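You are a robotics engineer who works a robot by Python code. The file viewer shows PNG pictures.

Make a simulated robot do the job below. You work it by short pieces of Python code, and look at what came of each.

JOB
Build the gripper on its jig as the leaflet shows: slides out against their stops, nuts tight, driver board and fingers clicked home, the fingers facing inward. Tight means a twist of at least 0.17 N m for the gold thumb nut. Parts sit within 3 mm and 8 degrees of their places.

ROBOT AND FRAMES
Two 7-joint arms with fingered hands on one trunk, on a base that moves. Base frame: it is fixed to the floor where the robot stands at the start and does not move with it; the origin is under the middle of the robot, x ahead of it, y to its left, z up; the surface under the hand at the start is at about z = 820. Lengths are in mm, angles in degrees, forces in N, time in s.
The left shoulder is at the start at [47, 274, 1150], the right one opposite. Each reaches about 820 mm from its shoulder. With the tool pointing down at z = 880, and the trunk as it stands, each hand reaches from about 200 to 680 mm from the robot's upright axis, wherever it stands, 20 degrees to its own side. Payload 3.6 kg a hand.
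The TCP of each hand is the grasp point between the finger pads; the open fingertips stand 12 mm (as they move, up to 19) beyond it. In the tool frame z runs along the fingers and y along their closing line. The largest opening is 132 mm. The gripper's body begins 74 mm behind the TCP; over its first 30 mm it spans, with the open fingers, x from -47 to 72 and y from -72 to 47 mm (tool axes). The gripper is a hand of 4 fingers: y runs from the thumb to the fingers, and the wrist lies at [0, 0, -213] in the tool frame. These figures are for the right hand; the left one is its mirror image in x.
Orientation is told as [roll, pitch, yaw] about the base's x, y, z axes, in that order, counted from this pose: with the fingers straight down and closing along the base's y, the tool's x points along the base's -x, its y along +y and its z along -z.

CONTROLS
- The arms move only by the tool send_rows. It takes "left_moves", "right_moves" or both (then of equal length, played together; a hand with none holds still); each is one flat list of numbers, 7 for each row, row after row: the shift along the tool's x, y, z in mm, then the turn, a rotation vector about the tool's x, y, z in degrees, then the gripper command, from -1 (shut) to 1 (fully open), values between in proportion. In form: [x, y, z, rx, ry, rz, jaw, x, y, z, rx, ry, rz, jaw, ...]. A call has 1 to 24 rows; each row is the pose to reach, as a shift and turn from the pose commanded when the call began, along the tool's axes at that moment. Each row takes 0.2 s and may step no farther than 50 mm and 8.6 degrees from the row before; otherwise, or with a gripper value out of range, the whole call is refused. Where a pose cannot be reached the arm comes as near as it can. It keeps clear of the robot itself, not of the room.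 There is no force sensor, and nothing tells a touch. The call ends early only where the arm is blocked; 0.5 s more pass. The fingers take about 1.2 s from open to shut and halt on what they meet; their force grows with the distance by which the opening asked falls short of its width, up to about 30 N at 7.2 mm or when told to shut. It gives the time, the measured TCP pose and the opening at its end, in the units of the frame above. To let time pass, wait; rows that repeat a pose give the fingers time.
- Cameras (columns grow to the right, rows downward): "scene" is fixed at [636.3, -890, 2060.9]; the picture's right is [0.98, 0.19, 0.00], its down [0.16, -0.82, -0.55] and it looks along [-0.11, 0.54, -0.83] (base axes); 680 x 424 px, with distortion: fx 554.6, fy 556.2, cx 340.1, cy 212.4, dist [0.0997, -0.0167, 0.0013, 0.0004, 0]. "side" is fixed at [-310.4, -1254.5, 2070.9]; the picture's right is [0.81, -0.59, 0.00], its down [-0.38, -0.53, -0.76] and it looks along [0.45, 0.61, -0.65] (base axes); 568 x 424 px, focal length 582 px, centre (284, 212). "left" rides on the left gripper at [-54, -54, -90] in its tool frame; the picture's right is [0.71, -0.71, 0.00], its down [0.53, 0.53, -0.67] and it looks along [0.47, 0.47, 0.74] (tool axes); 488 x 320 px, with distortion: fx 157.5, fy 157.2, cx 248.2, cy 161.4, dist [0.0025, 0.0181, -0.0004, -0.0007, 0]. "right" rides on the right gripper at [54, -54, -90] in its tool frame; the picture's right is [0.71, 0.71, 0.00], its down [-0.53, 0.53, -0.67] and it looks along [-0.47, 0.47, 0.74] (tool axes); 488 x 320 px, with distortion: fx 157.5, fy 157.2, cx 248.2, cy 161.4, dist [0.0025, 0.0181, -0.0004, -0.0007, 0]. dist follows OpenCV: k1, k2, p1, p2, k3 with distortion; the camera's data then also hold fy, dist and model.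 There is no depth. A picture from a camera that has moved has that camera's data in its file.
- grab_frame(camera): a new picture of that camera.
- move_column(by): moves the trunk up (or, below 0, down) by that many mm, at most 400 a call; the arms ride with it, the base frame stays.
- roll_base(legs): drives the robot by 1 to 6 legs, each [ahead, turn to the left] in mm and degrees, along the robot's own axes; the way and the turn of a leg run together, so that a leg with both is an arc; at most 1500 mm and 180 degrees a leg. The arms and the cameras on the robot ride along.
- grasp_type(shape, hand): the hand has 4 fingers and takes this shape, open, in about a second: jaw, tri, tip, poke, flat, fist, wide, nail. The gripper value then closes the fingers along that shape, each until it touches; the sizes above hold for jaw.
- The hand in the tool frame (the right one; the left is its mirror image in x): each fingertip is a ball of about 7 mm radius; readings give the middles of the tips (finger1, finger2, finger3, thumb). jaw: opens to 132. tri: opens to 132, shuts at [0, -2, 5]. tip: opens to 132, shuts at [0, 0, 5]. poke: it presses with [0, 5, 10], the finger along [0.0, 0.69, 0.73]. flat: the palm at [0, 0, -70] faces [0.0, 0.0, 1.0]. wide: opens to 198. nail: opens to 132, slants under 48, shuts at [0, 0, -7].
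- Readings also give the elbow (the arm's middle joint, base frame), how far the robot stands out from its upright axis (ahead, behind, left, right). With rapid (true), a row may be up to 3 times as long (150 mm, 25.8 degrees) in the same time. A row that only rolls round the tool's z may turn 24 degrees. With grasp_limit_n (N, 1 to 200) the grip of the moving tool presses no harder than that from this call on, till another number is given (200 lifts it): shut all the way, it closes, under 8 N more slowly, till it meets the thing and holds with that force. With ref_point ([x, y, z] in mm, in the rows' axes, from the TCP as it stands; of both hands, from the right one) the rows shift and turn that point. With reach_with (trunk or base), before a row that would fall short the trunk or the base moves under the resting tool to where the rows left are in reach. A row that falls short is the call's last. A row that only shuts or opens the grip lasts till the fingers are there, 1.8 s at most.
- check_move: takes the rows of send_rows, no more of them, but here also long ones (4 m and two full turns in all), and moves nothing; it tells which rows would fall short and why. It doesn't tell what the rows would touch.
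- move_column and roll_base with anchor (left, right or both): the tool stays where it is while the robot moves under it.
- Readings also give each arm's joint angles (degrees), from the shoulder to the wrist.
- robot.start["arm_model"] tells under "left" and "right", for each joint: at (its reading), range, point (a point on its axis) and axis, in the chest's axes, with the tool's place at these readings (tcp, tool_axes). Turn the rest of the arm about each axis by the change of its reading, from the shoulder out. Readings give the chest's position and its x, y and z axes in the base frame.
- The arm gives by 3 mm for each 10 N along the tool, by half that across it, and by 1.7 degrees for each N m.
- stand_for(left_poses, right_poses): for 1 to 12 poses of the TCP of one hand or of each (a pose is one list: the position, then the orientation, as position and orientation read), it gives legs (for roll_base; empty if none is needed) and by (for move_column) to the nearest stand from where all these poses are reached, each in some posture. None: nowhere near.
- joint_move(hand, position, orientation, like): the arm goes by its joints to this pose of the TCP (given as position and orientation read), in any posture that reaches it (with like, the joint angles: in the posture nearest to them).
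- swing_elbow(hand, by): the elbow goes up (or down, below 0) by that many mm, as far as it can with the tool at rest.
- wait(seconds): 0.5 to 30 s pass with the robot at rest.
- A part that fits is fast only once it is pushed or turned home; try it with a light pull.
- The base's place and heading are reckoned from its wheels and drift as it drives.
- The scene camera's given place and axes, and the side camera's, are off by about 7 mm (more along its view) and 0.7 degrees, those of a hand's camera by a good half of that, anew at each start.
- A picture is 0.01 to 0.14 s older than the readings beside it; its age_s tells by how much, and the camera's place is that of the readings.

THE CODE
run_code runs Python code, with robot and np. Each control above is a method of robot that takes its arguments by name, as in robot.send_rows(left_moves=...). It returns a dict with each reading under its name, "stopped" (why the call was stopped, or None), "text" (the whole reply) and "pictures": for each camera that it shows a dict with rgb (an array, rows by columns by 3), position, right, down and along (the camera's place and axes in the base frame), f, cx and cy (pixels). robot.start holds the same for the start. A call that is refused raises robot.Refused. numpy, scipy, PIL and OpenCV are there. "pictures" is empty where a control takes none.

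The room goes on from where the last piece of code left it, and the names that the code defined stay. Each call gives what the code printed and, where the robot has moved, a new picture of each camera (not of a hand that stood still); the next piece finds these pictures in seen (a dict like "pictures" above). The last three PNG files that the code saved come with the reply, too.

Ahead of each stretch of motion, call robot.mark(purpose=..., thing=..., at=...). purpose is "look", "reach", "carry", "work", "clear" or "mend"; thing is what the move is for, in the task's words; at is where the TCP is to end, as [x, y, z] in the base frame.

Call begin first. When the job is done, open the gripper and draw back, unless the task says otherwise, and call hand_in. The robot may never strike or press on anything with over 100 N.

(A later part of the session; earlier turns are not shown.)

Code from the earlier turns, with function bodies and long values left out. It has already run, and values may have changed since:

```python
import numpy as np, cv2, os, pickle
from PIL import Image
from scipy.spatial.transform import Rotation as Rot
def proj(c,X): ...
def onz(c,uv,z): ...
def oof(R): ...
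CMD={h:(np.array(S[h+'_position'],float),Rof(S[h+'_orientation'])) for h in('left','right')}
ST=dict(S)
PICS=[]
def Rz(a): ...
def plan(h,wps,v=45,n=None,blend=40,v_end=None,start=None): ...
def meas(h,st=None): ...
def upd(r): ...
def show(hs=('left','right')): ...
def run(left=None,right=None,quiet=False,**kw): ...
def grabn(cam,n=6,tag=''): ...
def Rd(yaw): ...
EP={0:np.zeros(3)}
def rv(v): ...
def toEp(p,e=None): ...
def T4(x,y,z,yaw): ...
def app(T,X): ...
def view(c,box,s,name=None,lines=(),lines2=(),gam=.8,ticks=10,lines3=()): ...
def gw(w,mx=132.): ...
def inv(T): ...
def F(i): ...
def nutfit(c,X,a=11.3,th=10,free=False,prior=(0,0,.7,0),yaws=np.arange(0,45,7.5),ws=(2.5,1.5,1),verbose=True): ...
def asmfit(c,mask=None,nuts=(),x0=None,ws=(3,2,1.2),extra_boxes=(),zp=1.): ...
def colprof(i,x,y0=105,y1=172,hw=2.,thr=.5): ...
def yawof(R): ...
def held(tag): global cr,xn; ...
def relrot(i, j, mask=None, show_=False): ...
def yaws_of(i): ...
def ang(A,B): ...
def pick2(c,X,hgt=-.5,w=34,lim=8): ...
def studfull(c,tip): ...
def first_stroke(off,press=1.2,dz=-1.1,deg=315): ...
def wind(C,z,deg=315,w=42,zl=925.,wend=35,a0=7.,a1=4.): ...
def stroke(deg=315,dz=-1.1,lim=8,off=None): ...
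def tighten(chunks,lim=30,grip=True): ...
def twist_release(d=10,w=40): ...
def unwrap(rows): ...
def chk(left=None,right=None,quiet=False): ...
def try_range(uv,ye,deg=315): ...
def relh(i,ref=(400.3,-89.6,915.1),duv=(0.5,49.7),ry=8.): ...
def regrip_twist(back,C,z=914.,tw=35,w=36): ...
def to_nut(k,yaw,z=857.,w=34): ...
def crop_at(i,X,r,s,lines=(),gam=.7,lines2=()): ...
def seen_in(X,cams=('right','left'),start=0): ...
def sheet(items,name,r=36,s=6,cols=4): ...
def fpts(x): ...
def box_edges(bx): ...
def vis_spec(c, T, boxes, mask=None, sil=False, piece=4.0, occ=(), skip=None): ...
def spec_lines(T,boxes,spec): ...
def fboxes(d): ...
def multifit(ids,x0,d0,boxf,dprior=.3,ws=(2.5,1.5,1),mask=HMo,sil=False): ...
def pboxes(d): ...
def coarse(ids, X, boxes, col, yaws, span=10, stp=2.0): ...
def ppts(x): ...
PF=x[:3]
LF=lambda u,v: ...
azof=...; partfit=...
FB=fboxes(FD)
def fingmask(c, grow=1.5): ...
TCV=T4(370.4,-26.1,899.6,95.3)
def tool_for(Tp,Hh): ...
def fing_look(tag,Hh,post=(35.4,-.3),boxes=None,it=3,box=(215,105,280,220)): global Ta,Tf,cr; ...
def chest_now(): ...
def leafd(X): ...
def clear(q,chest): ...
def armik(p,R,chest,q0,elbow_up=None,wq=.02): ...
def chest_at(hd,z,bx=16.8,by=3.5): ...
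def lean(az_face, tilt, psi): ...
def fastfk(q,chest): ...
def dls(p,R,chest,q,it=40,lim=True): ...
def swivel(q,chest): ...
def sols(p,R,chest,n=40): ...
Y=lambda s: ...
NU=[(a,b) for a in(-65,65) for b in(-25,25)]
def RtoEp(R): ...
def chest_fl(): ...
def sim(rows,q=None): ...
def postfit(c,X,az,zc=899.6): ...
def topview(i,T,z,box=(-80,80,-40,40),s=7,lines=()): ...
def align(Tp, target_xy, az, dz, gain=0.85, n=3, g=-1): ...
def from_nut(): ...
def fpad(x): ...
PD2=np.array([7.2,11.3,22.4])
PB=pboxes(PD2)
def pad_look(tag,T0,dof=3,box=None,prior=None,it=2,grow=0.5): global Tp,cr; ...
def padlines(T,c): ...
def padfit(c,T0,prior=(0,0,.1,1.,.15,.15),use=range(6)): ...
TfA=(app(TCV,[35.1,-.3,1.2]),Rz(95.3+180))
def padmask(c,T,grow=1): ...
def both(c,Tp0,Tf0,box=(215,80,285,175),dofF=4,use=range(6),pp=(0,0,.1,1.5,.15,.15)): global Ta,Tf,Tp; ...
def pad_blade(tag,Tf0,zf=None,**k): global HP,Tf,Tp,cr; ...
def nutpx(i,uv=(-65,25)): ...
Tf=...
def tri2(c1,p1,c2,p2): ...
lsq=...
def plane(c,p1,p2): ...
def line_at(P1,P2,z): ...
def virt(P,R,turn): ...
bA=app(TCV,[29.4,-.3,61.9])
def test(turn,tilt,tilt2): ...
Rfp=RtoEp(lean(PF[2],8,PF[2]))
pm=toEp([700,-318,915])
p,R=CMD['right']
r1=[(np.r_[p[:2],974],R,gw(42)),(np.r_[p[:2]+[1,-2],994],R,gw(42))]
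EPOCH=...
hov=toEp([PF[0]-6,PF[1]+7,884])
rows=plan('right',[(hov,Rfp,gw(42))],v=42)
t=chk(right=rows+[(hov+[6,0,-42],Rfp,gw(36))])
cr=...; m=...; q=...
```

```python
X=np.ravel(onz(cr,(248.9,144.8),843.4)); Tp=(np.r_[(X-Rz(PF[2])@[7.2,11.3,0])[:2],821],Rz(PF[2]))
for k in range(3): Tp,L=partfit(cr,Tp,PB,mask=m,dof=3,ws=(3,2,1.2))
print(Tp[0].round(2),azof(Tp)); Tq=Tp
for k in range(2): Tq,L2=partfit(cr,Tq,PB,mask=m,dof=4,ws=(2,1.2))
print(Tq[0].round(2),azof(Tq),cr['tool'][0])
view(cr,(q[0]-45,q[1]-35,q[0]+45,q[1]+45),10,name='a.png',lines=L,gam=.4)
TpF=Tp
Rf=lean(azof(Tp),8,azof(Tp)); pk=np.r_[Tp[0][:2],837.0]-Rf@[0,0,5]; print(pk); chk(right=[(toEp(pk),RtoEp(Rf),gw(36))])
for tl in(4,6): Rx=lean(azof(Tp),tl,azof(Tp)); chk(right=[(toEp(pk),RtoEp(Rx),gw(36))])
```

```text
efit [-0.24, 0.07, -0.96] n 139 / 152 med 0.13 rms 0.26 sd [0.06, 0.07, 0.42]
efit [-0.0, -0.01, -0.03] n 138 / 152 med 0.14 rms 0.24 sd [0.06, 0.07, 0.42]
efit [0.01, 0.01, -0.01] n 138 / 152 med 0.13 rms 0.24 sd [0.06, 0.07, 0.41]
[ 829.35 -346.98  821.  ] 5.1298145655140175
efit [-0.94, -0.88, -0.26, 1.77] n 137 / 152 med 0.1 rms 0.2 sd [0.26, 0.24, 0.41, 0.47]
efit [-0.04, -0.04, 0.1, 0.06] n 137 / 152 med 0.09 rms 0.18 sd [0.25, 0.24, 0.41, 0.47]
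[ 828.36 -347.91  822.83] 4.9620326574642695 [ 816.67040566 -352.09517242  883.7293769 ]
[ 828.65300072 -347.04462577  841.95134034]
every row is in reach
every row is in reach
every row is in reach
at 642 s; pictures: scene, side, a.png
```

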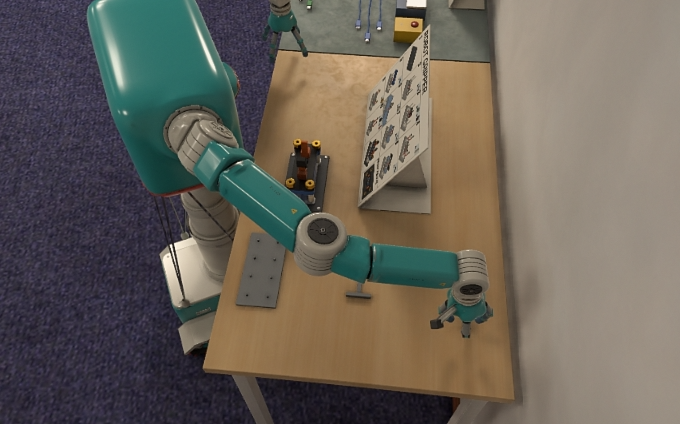

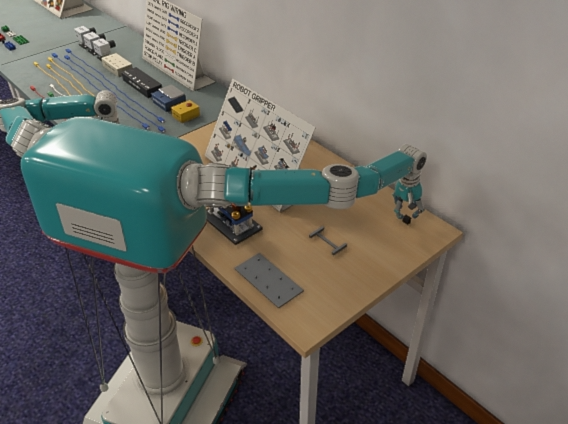

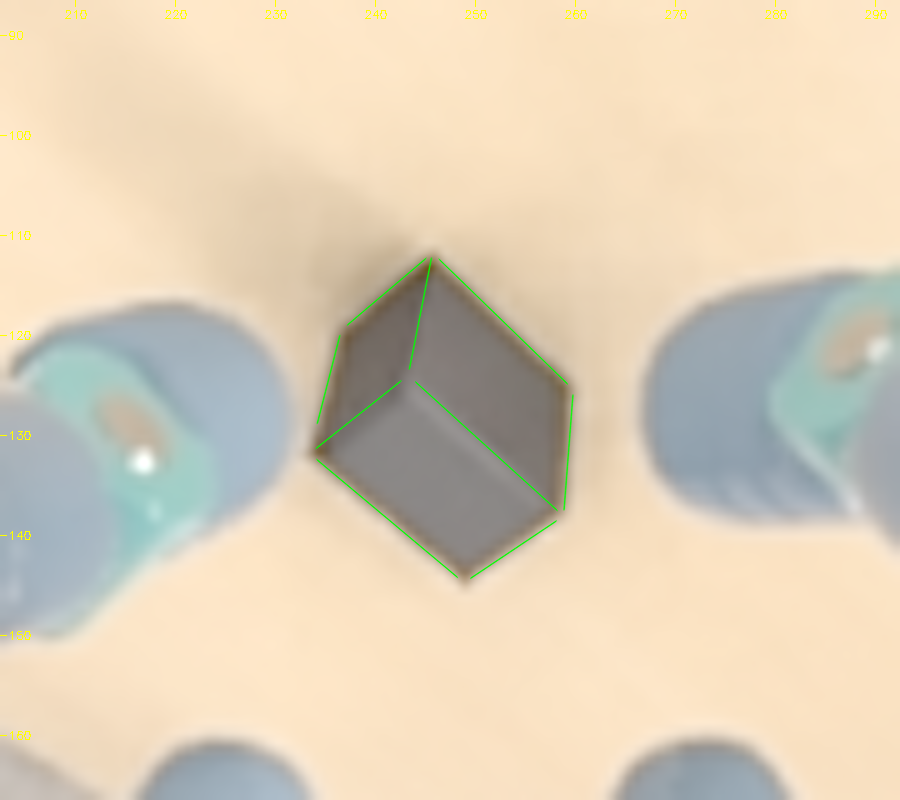

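```python
Rf=lean(5.2,6,5.2); pk=np.array([829.0,-347.3,837.4])-Rf@[0,0,5]
p,R=CMD['right']; d=Rz(-EP[EPOCH][2])@(pk-cr['tool'][0]); print(d); R2=RtoEp(Rf); dd=d*[.93,.93,1]
robot.mark(purpose='reach',thing='far pad',at=[float(v) for v in pk])
Rm=rv(Rot.from_matrix(R2@R.T).as_rotvec(degrees=True)*.6)@R
run(right=[(p+dd*[.7,.7,.3],Rm,gw(40)),(p+dd*[.97,.97,.75],R2,gw(36)),(p+dd,R2,gw(36))])
_=pad_look('far pad ready',TpF,dof=4,prior=np.array([0,0,0,.5]))
```

```text
[ 11.85008523   4.64457066 -41.35676742]
right t 643.2 pos [ 826.3 -354.2  842.2] ori [-0.1, -5.9, 4.6] w 35.0 | meas-cmd [ 0.8  0.9 -0.4] [-0.1  0.1 -0.1] q [52.3, 66.9, -53.5, 25.5, 90.7, -73.3, -94.7]
efit [-0.31, -1.12, -0.72, 1.51] n 142 / 152 med 0.11 rms 0.23 sd [0.17, 0.17, 0.32, 0.27]
efit [-0.12, -0.09, 0.06, 0.16] n 134 / 144 med 0.11 rms 0.24 sd [0.17, 0.18, 0.33, 0.27]
278 pad [ 828.92 -348.19  822.66] az 4.5 up [0. 0. 1.] tcp [ 829.13 -346.62  841.63] in tool [ 2.29 -1.52 18.83] [-0.103 -0.001 -0.995]
at 643 s; pictures: scene, right, side, a.png
```

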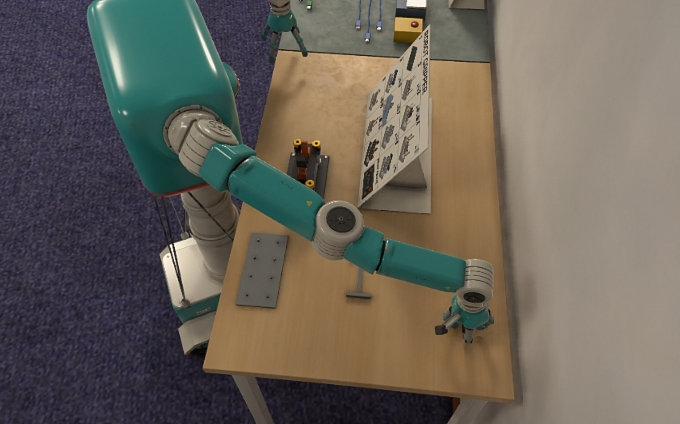

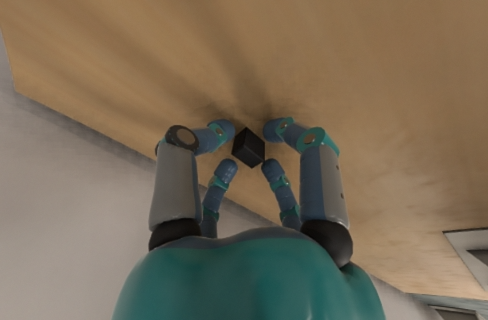

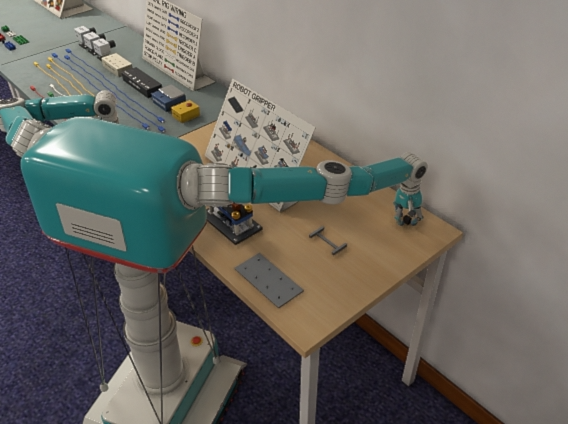

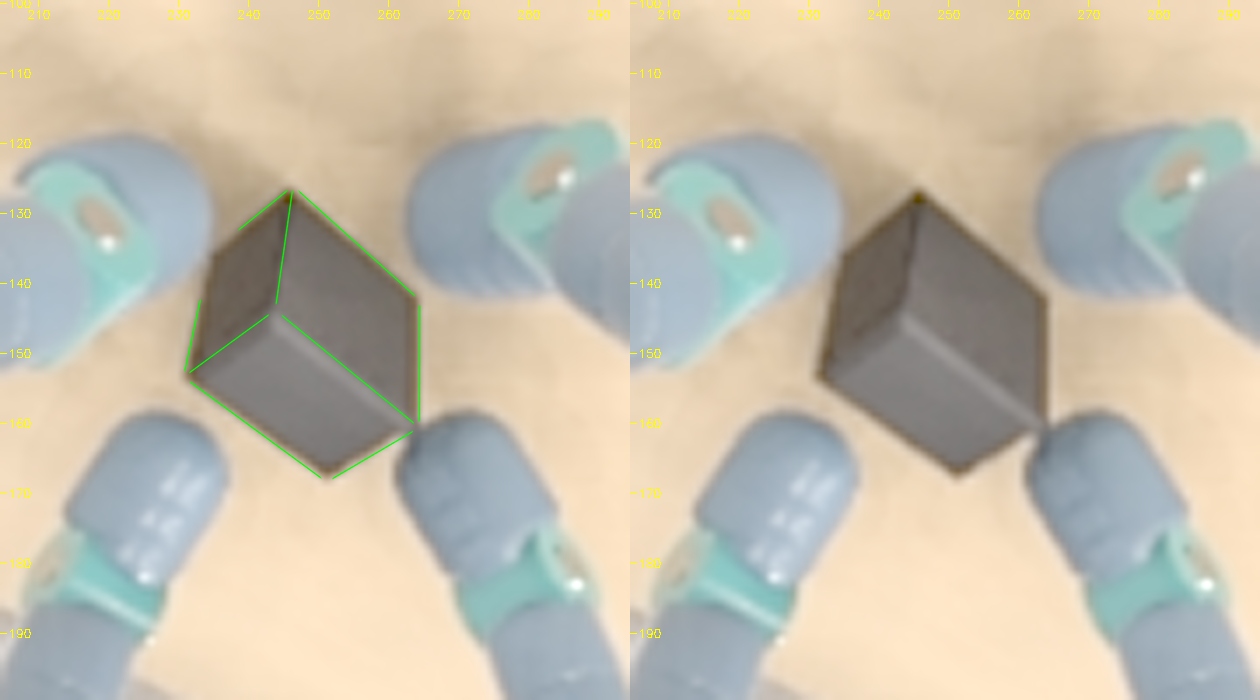

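```python
p,R=CMD['right']; H0=_
run(right=[(p,R,-1)],grasp_limit_n=8)
cr=grabn('right',10,'far pad gripped'); cr=F(len(PICS)-1); tp,tR=cr['tool']
Tp,L=padfit(cr,(tp+tR@H0[0],tR@H0[1]),use=range(4)); 
print((tR.T@(Tp[0]-tp)).round(2),(tR.T@Tp[1][:,2]).round(3),(tR.T@Tp[1][:,0]).round(3),ST['right_fingertips'])
box=(215,110,285,180); a=view(cr,box,9,lines=L,gam=.4); b=view(cr,box,9,gam=.4); Image.fromarray(np.hstack([a,b])).save('a.png')
```

```text
right t 644.5 pos [ 826.3 -353.9  842.4] ori [0.0, -5.9, 4.6] w 15.4 | meas-cmd [ 0.8  1.2 -0.2] [-0.   0.1 -0.1] q [52.3, 66.9, -53.5, 25.5, 90.7, -73.3, -94.7]
efit [0.15, 1.49, 0.63, -0.15, -1.15, 0.43] n 65 / 81 med 0.02 rms 0.09 sd [0.25, 0.38, 2.08, 0.32, 2.33, 1.01]
[ 2.18 -0.36 18.98] [-0.112  0.018 -0.994] [-0.994 -0.     0.112] [[12.4, -0.4, 5.9], [0.1, 16.5, 4.7], [-12.4, -0.2, 6.5], [0.4, -15.7, 5.2]]
at 644 s; pictures: scene, right, side, a.png
```

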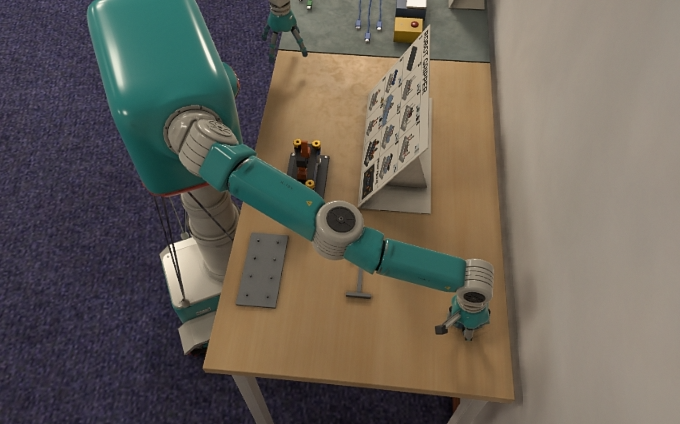

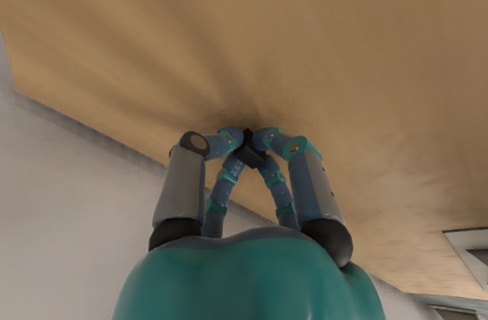

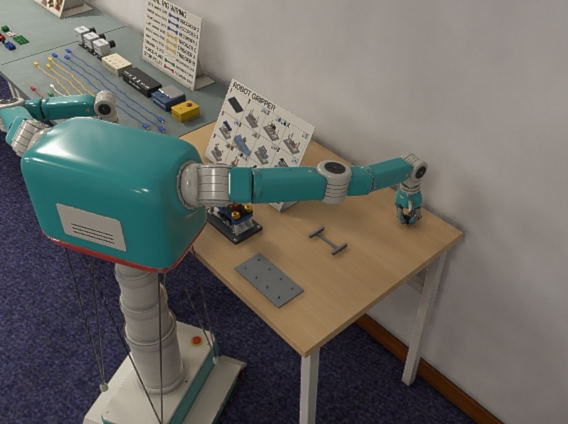

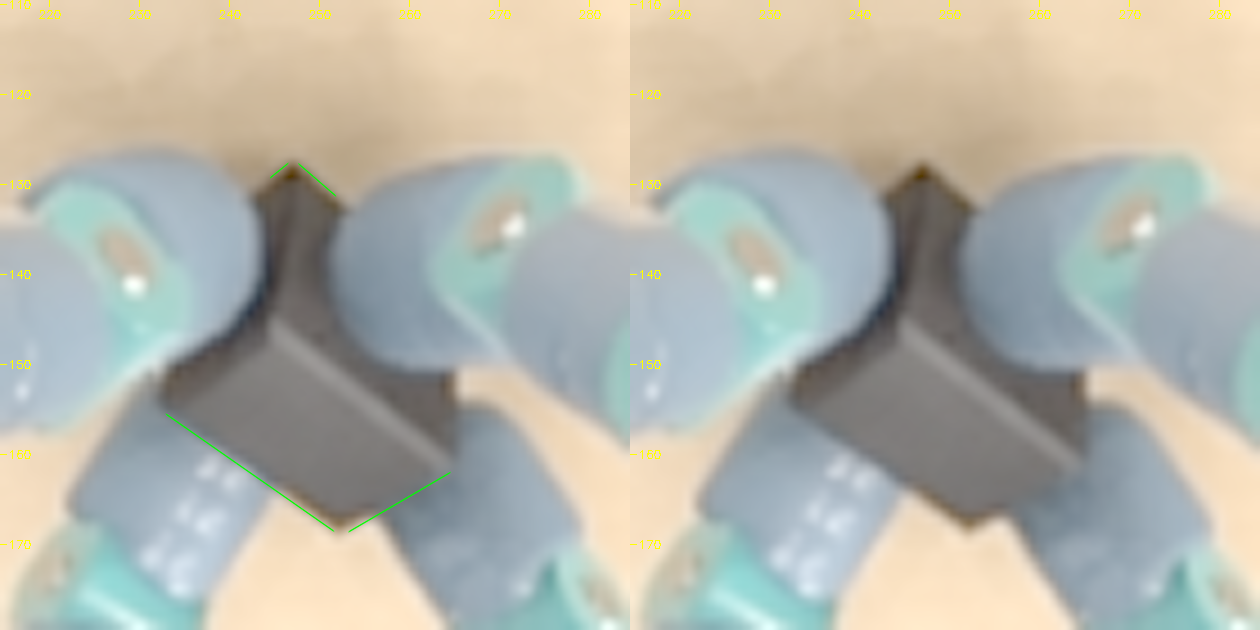

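```python
HP=(tR.T@(Tp[0]-tp),tR.T@Tp[1]); HP=(HP[0],tR.T@Rz(4.8))
e=EP[EPOCH]; piv=np.array([41.4,-5.4,0]); o=piv+Rz(-.7)@(np.array([e[0],e[1],0])-piv); EP[EPOCH]=(float(o[0]),float(o[1]),e[2]-.7); print(EP[EPOCH])
pt,Rt=tool_for((np.r_[bA[:2],976.],Rz(95.6-180)),HP); print(pt,oof(Rt))
p,R=CMD['right']; Rf=Rz(EP[EPOCH][2])@R
wps=[(p+[-8,0,45],R,-1),(toEp([650,-285,960.]),RtoEp(Rz(-25)@Rf),-1),(toEp([520,-170,995.]),RtoEp(Rz(-50)@Rf),-1),(toEp([455,-65,1002.]),RtoEp(Rz(-72)@Rf),-1),(toEp(pt),RtoEp(Rt),-1)]
rows=plan('right',wps,v=40,blend=35); t=chk(right=rows+[(toEp(pt)-[0,0,42],RtoEp(Rt),-1)]); print(len(rows))
out,qq=sim(rows)
for o_ in out: print(o_)
print(qq.round(0))
```

```text
(-0.03056452637336804, 0.5366002919190125, np.float64(-0.19999999999999996))
[368.37160887   3.0258177  995.10556877] [-2.11271402e-02 -5.89696442e+00 -8.40771686e+01]
every row is in reach
18
([823, -355, 858], 'fore', 245, 86, np.float64(0.0))
([811, -352, 887], 'wrist', 244, 84, np.float64(0.0))
([778, -338, 905], 'wrist', 220, 80, np.float64(0.0))
([744, -323, 920], 'wrist', 200, 76, np.float64(0.0))
([710, -309, 934], 'hand', 183, 73, np.float64(0.0))
([676, -294, 949], 'hand', 166, 70, np.float64(0.0))
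([643, -275, 962], 'hand', 146, 69, np.float64(0.0))
([613, -250, 970], 'hand', 121, 71, np.float64(0.0))
([584, -224, 978], 'hand', 101, 73, np.float64(0.0))
([554, -198, 986], 'hand', 88, 77, np.float64(0.0))
([526, -171, 993], 'hand', 84, 82, np.float64(0.0))
([502, -139, 997], 'hand', 82, 88, np.float64(0.0))
([481, -106, 999], 'hand', 88, 93, np.float64(0.0))
([459, -73, 1001], 'hand', 104, 97, np.float64(0.0))
([431, -45, 1000], 'hand', 125, 98, np.float64(0.0))
([400, -20, 998], 'hand', 148, 100, np.float64(0.0))
([379, -4, 996], 'upper', 147, 100, np.float64(0.0))
([368, 4, 995], 'upper', 137, 100, np.float64(0.0))
[  74.   48.  -55.  136.   98. -106.  130.]
at 644 s; pictures: scene, side
```

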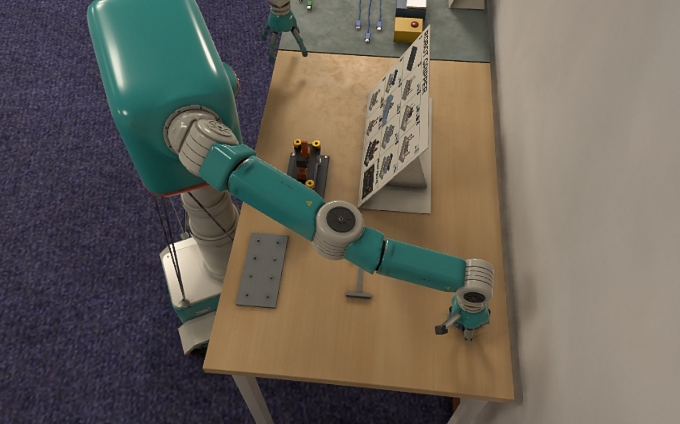

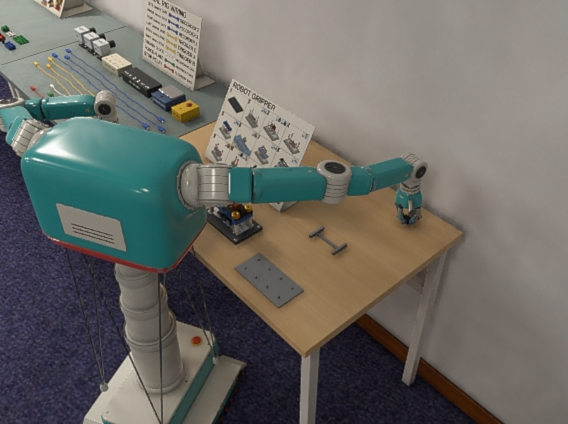

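```python
robot.mark(purpose='carry',thing='far pad',at=[float(v) for v in pt])
run(right=rows)
cr=grabn('right',10,'pad 2 over blade'); cr=F(len(PICS)-1); tp,tR=cr['tool']
Tp=(tp+tR@HP[0],tR@HP[1]); m=fingmask(cr,grow=0.)
Lp=[app(Tp,np.array(s,float)) for s in padlines(Tp,cr)]
Lf=spec_lines(TfA,FB,vis_spec(cr,TfA,FB,m))
box=(205,70,305,180); a=view(cr,box,7,lines=Lp,lines2=Lf,gam=.5); b=view(cr,box,7,gam=.45); Image.fromarray(np.hstack([a,b])).save('a.png'); print(ST['right_fingertips'])
```

```text
right t 648.5 pos [370.5   4.6 993.9] ori [0.2, -5.6, -83.8] w 15.7 | meas-cmd [ 2.1  0.8 -1.2] [ 0.3 -0.2  0.1] q [81.2, 52.1, -62.9, 136.4, 99.7, -98.4, 128.2]
[[10.8, 0.6, 5.5], [0.1, 16.5, 4.7], [-12.0, -0.3, 5.0], [0.1, -14.6, 4.9]]
at 649 s; pictures: scene, right, side, a.png
```

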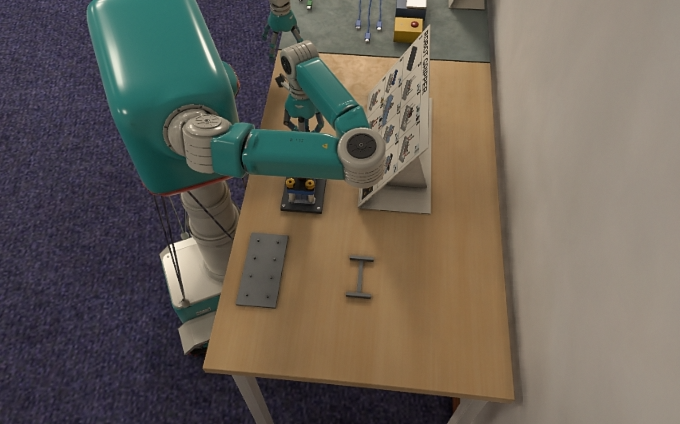

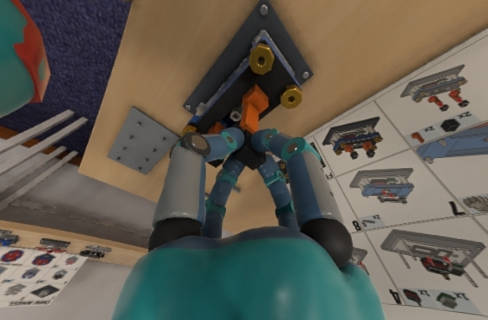

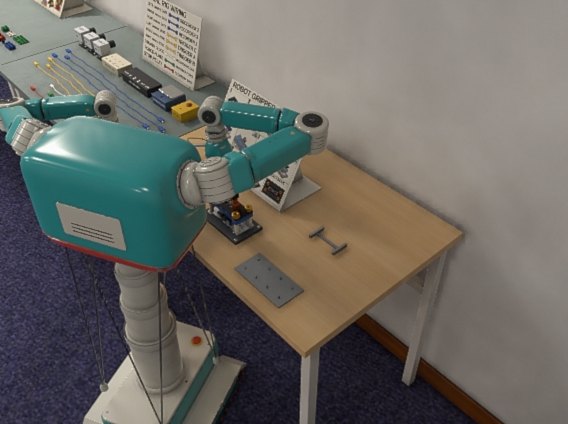

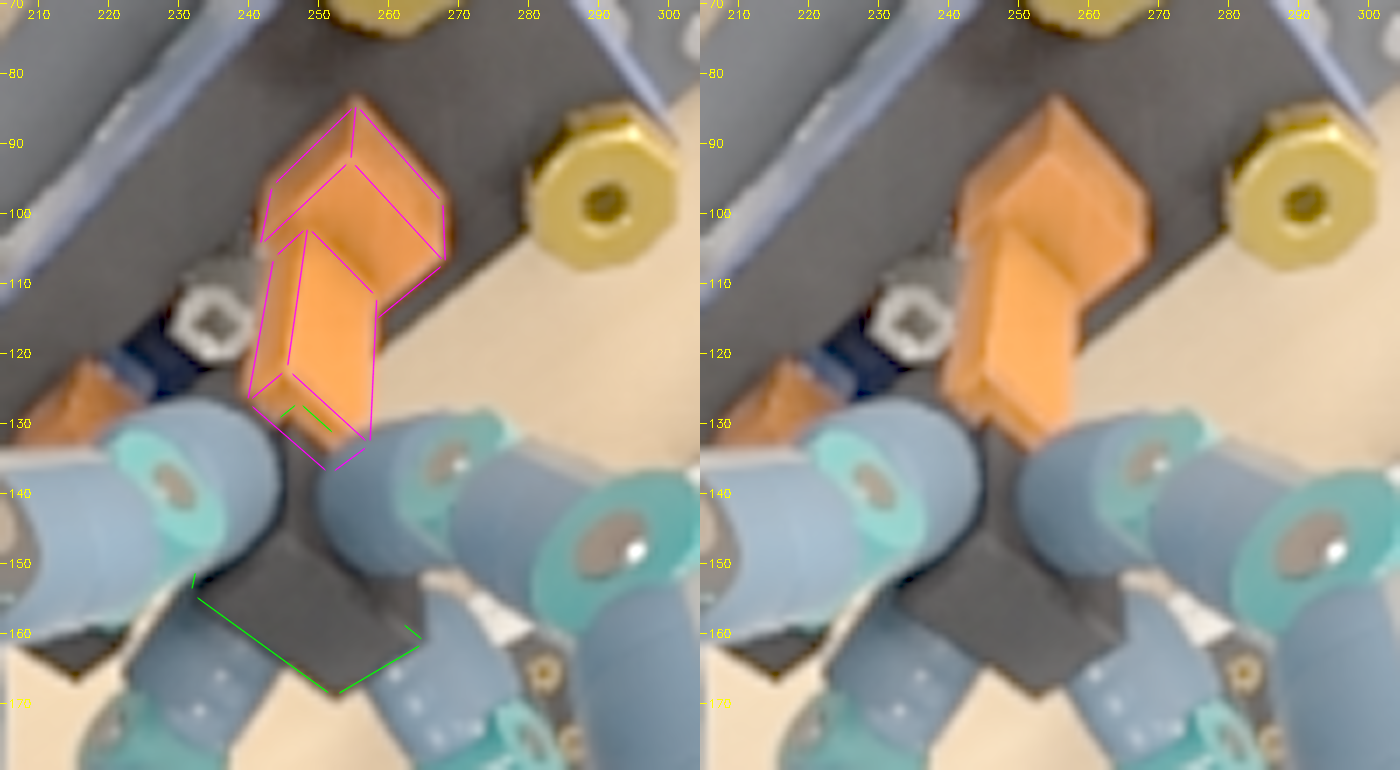

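```python
def padlines(T,c):
    a,b,h=PD2; o=app(inv(T),np.array(c['position'])); sx,sy=np.sign(o[0]),np.sign(o[1])
    return [[(-sx*a,-sy*(b-1),h),(-sx*a,sy*(b-3),h)],[(-sx*(a-1),-sy*b,h),(sx*(a-1),-sy*b,h)],
       [(sx*a,sy*(b-.7),0),(sx*a,sy*(b-5.5),0)],[(sx*(a-.5),sy*b,0),(sx*(a-2.),sy*b,0)],
       [(sx*a,-sy*b,h-.8),(sx*a,-sy*b,h-9)]]
# start from the corners read off the picture
a_,b_,h_=PD2; o=app(inv(Tp),np.array(cr['position'])); sx,sy=np.sign(o[0]),np.sign(o[1])
Xc=np.array([(sx*a_,sy*b_,0),(-sx*a_,-sy*b_,h_),(sx*a_,-sy*b_,h_),(-sx*a_,sy*b_,h_)]); pc=np.array([(245.7,129.0),(252.5,169.6),(265.2,161.2),(231.8,154.3)])
def TT(x,T0=Tp): C=app(T0,[0,0,16.]); R=rv([x[4],x[5],0])@Rz(x[2])@T0[1]; return (C+[x[0],x[1],x[3]]-R@[0,0,16.],R)
r=lsq(lambda x:np.r_[(proj(cr,app(TT(x),Xc))-pc).ravel(),x*[.2,.2,.05,1,.02,.02]],np.zeros(6)); print(r.x.round(2),r.fun[:8].round(2)); T1=TT(r.x)
HP=(tR.T@(T1[0]-tp),tR.T@T1[1]); print(HP[0],HP[1][:,2])
HP1=pad_blade('pad 2 over blade b',(TfA[0]+[0,1,.6],TfA[1]),use=range(5),prior=(0,0,.1,1.5,.1,.1))
ns=[nutfit(cr,app(TCV,[65.6,s*25,15.5]),a=11,th=10.5,prior=(0,0,.05,0),verbose=False)[0] for s in(1,-1)]; print(np.round(ns,2),np.linalg.norm(ns[0][:2]-ns[1][:2]))
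Ta,La=asmfit(cr,nuts=NU); print(app(inv(Ta),Tf[0]))
```

```text
[ 0.41 -0.73  0.52 -0.1  -6.2  -3.35] [ 0.19 -0.23 -0.26  0.45  0.13 -0.39 -0.05  0.22]
[-0.39862308  0.72142785 19.22400758] [ 0.01084244 -0.04716284 -0.99882837]
efit [0.34, 0.01, 1.75, 0.41, 3.18, 3.59] n 91 / 91 med 0.12 rms 0.12 sd [0.38, 0.28, 1.26, 0.39, 0.86, 1.31]
efit [-1.56, -0.12, 0.13] n 271 / 299 med 0.17 rms 0.31 sd [0.06, 0.06, 0.24]
efit [-0.01, 0.01, 0.05] n 271 / 299 med 0.17 rms 0.32 sd [0.06, 0.06, 0.24]
efit [0.01, -0.0, 0.0] n 270 / 299 med 0.17 rms 0.31 sd [0.06, 0.06, 0.23]
281 pad in tool [ 0.55  0.21 18.81] up in tool [-0.053  0.006 -0.999] up [-0.002  0.047  0.999] az -82.0 | finger [365.9    9.76 901.4 ] -84.5
pad foot from blade top (finger axes) [ 1.11  4.07 13.66] tips [[10.8, 0.6, 5.5], [0.1, 16.5, 4.7], [-12.0, -0.3, 5.0], [0.1, -14.6, 4.9]]
[[338.55  37.61 914.96  -6.81]
 [402.25  37.83 888.3   13.15]] 63.705037311920094
efit [369.44, -25.77, 898.71, 95.08] n 243 / 304 med 0.22 rms 0.55 sd [0.08, 0.07, 0.25, 0.06]
[35.69658779  0.37094432  2.68588762]
at 649 s; pictures: a.png
```

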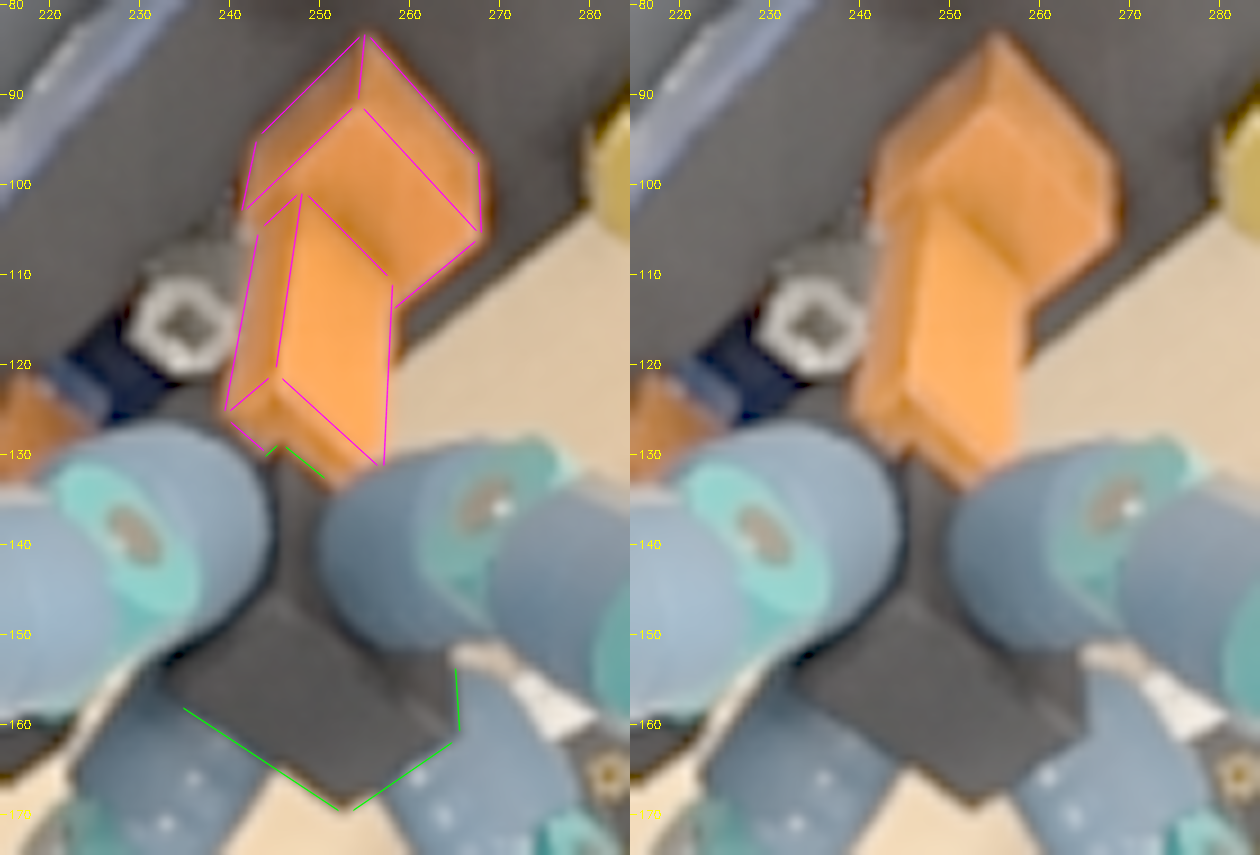

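```python
HP=HP1; p,R=CMD['right']; tp=cr['tool'][0]
dR=Rz(-1.0)@rv([2.8,0,0]); print((dR@Tp[1][:,2]).round(3))
d=(Tp[0]+dR@(tp-Tp[0])-tp)+np.array([-2.9,.9,-10.5]); print(d); rv_=Rot.from_matrix(dR).as_rotvec(degrees=True)
robot.mark(purpose='carry',thing='far pad',at=[367,4,984])
run(right=[(p+d*[.8,.8,.5],rv(rv_*.7)@R,-1),(p+d,dR@R,-1)])
HP1=pad_blade('pad 2 just over',(np.r_[Tf[0][:2],901.0],Tf[1]),use=range(5),prior=(0,0,.2,1.5,.15,.15))
```

```text
[-0.002 -0.002  1.   ]
[ -2.89355467  -0.01170523 -10.45966834]
right t 649.4 pos [367.3   5.6 984.5] ori [0.3, -2.9, -85.2] w 15.7 | meas-cmd [ 1.8  1.8 -0.1] [ 0.2 -0.  -0.3] q [79.1, 53.1, -63.0, 138.7, 96.2, -96.0, 130.0]
efit [-0.18, 0.11, 0.1, 0.18, -0.11, -0.01] n 91 / 91 med 0.11 rms 0.11 sd [0.26, 0.19, 0.96, 0.29, 0.78, 1.16]
efit [0.08, -0.54, -0.23] n 245 / 257 med 0.22 rms 0.36 sd [0.06, 0.06, 0.27]
efit [-0.02, 0.02, -0.05] n 244 / 257 med 0.24 rms 0.35 sd [0.06, 0.06, 0.25]
efit [0.01, -0.01, -0.04] n 245 / 257 med 0.22 rms 0.36 sd [0.06, 0.06, 0.25]
282 pad in tool [ 0.63  0.04 18.63] up in tool [-0.051  0.006 -0.999] up [0.001 0.001 1.   ] az -83.2 | finger [365.97   9.22 901.  ] -84.9
pad foot from blade top (finger axes) [-0.68  0.21  4.36] tips [[10.8, 0.6, 5.5], [0.1, 16.5, 4.7], [-12.0, -0.3, 5.0], [0.1, -14.6, 4.9]]
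at 649 s; pictures: scene, right, side, a.png
```

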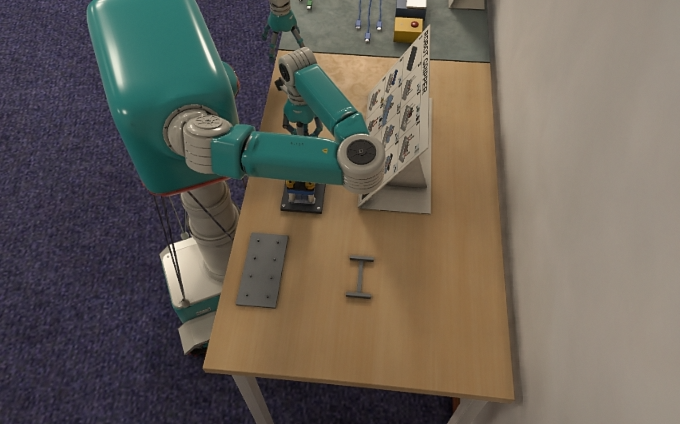

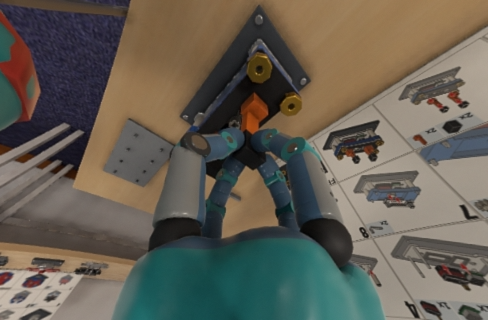

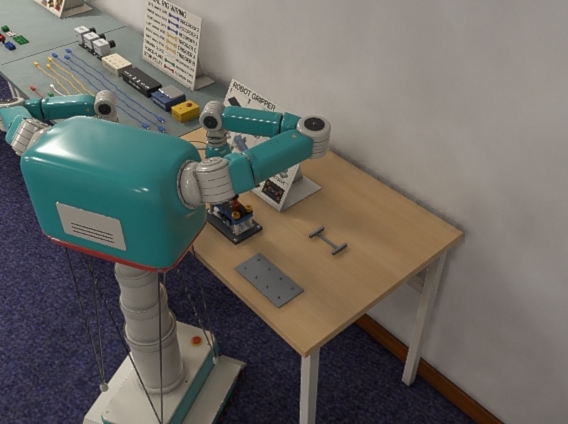

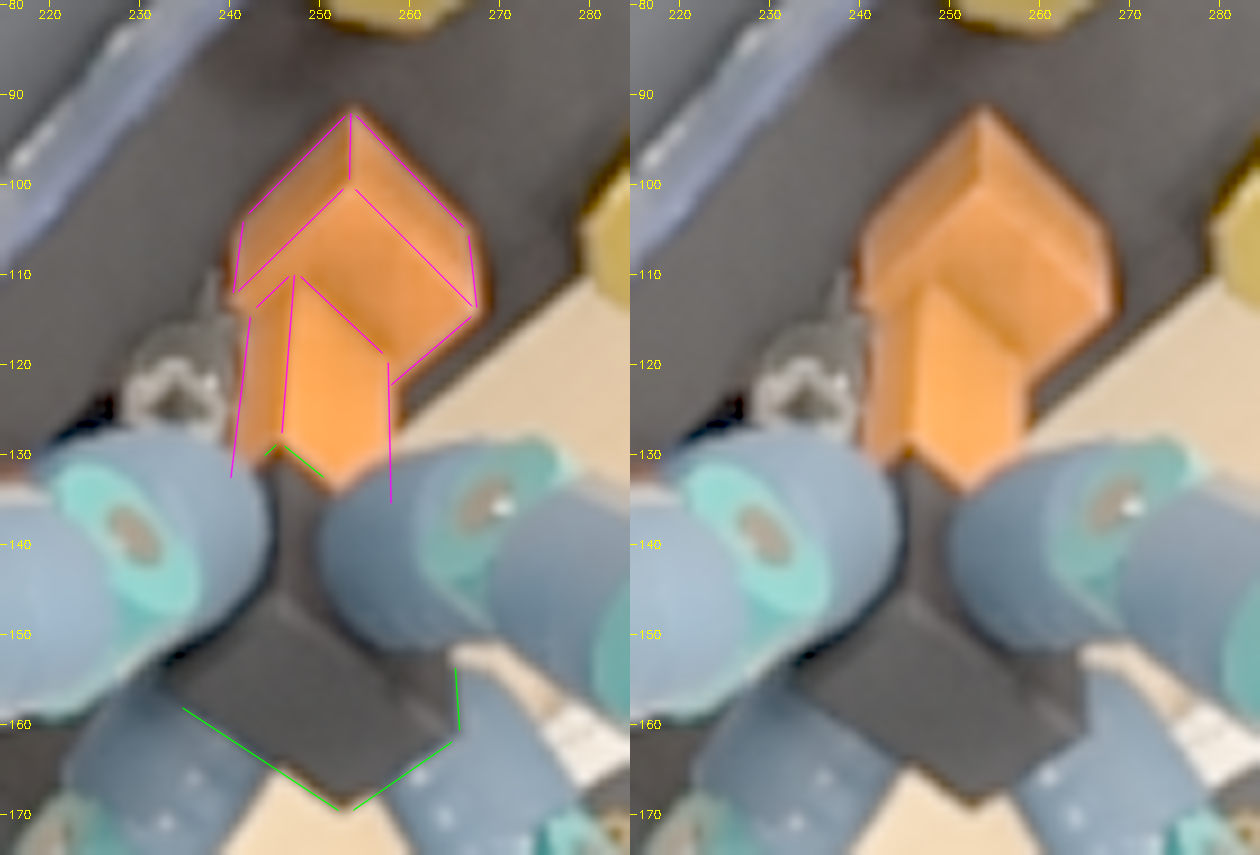

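```python
HP=HP1; p,R=CMD['right']; d=np.array([.3,.2,-11.5]); R2=Rz(-.7)@R
robot.mark(purpose='carry',thing='far pad',at=[367,5,973])
run(right=[(p+d*[.5,.5,.35],R2,-1),(p+d*[1,1,.7],R2,-1),(p+d,R2,-1)])
HP1=pad_blade('pad 2 entering',Tf,use=range(5),prior=(0,0,.2,1.5,.15,.15))
def from_nutA():
    x,_=nutfit(cr,app(TCV,[65.6,25,15.5])+[-1,0,0],a=11,th=10.5,prior=(0,0,.5,0),verbose=False); print('from the nut',(Rz(-95.3)@(Tf[0]-x[:3])).round(2),'nut',x.round(2),'px',proj(cr,[x[:3]])[0].round(2))
from_nutA()
```

```text
right t 650.4 pos [365.1   4.8 972.7] ori [0.4, -2.9, -85.6] w 15.7 | meas-cmd [-0.7  0.8 -0.4] [ 0.2 -0.1  0. ] q [77.8, 52.5, -64.4, 139.1, 94.0, -95.5, 130.9]
efit [-0.09, 0.05, 0.12, 0.14, -0.0, -0.43] n 91 / 91 med 0.11 rms 0.11 sd [0.25, 0.18, 0.96, 0.27, 0.77, 1.14]
efit [-0.12, -0.17, 0.0] n 196 / 216 med 0.3 rms 0.43 sd [0.07, 0.07, 0.26]
efit [0.01, -0.01, -0.01] n 197 / 216 med 0.3 rms 0.42 sd [0.07, 0.07, 0.26]
efit [0.0, 0.01, 0.05] n 197 / 217 med 0.3 rms 0.42 sd [0.07, 0.07, 0.26]
283 pad in tool [ 0.67  0.07 18.48] up in tool [-0.05  -0.001 -0.999] up [-0.007  0.001  1.   ] az -83.6 | finger [365.86   9.06 901.  ] -84.8
pad foot from blade top (finger axes) [-0.59 -1.06 -7.54] tips [[10.8, 0.6, 5.5], [0.1, 16.5, 4.7], [-12.0, -0.3, 5.0], [0.1, -14.6, 4.9]]
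from the nut [-30.89 -24.5  -14.36] nut [338.62  37.55 915.36  39.31] px [260.42  74.96]
at 650 s; pictures: scene, right, side, a.png
```

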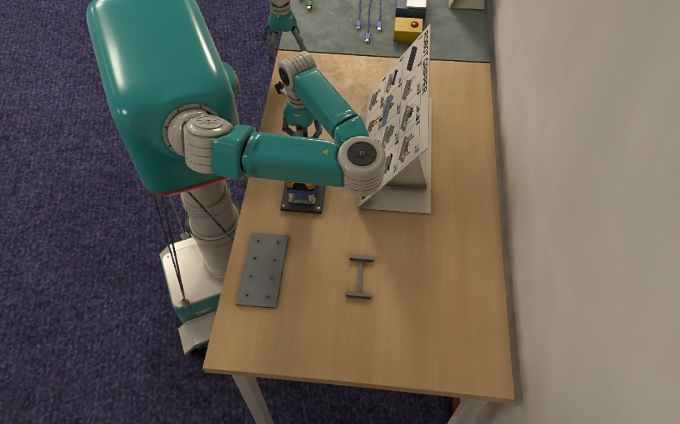

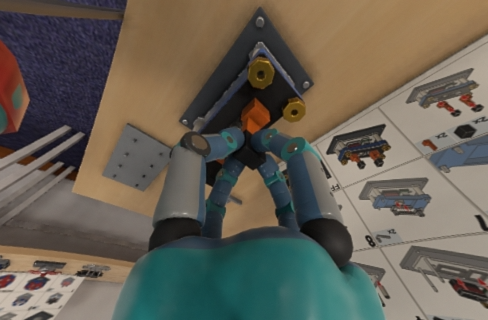

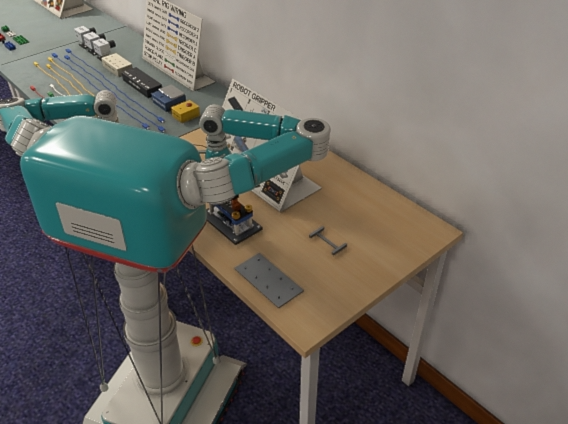

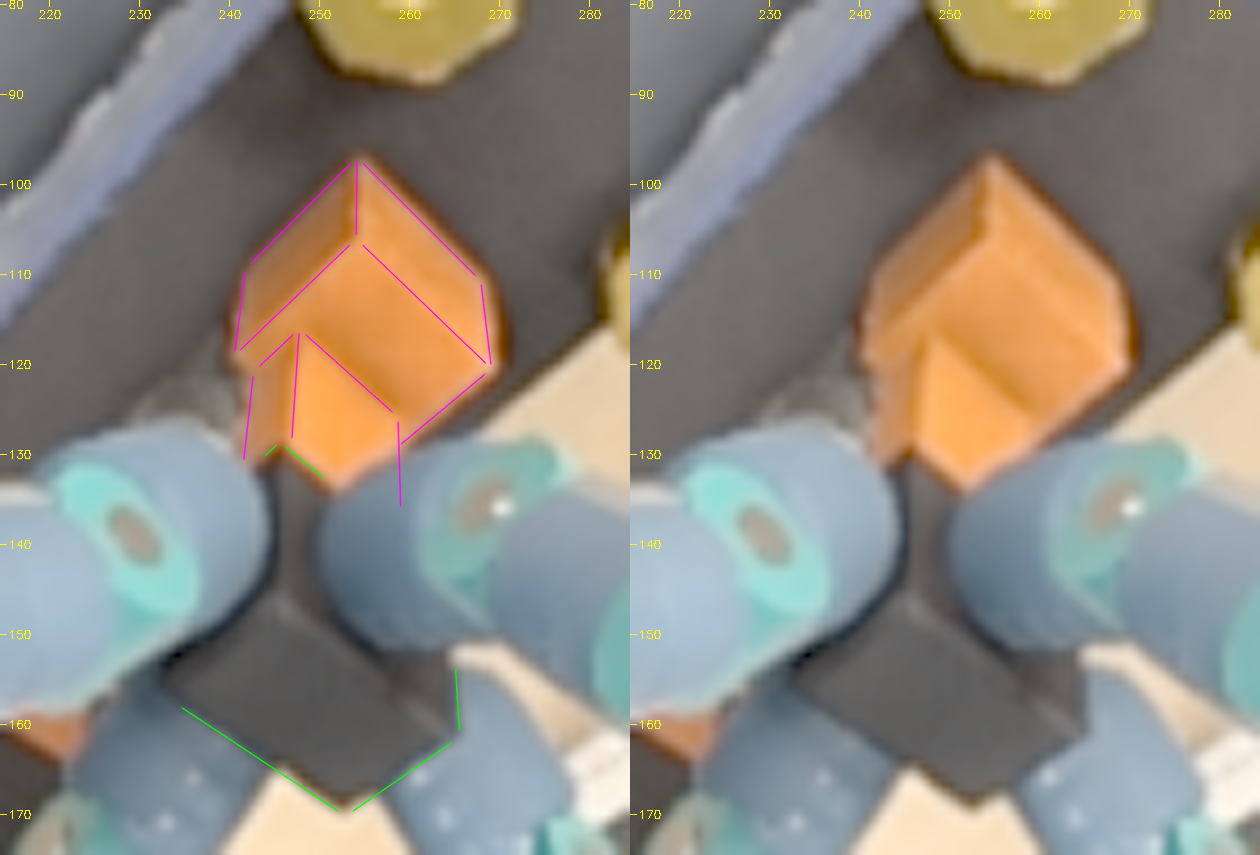

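```python
HP=HP1; p,R=CMD['right']; d=np.array([.9,.3,-12.3]); pS=p+d
robot.mark(purpose='work',thing='far pad (push onto the blade)',at=[367,5,960.5])
run(right=[(p+d*[.6,.6,.33],R,-1),(p+d*[1,1,.68],R,-1),(pS,R,-1),(pS-[0,0,3],R,-1),(pS-[0,0,6],R,-1)],grasp_limit_n=25)
HP1=pad_blade('pad 2 pressed',Tf,use=range(5),prior=(0,0,.2,1.5,.15,.15)); from_nutA()
```

```text
right t 651.6 pos [366.4   5.9 958.3] ori [0.5, -2.8, -85.5] w 17.4 | meas-cmd [-0.3  1.6  3.5] [ 0.3 -0.2  0.1] q [76.1, 52.1, -66.0, 139.1, 90.8, -94.8, 130.6]
efit [0.37, -0.42, -0.36, 1.6, 1.54, 0.16] n 91 / 91 med 0.12 rms 0.15 sd [0.41, 0.31, 1.05, 0.46, 0.92, 1.25]
efit [-0.25, 0.24, 0.27] n 164 / 185 med 0.24 rms 0.35 sd [0.06, 0.06, 0.28]
efit [0.01, 0.01, 0.1] n 163 / 188 med 0.22 rms 0.34 sd [0.07, 0.06, 0.26]
efit [-0.0, 0.0, 0.04] n 163 / 189 med 0.22 rms 0.34 sd [0.07, 0.06, 0.26]
284 pad in tool [ 0.58  0.41 16.89] up in tool [-0.077 -0.001 -0.997] up [-0.006 -0.029  1.   ] az -83.8 | finger [365.61   9.31 901.  ] -84.4
pad foot from blade top (finger axes) [ -0.64  -0.23 -19.99] tips [[9.2, 0.5, 3.6], [0.3, 16.6, 4.2], [-11.7, -0.3, 4.2], [-0.3, -13.6, 3.8]]
from the nut [-30.58 -24.78 -14.89] nut [338.12  37.46 915.89  -6.27] px [259.76  80.26]
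at 652 s; pictures: scene, right, side, a.png
```

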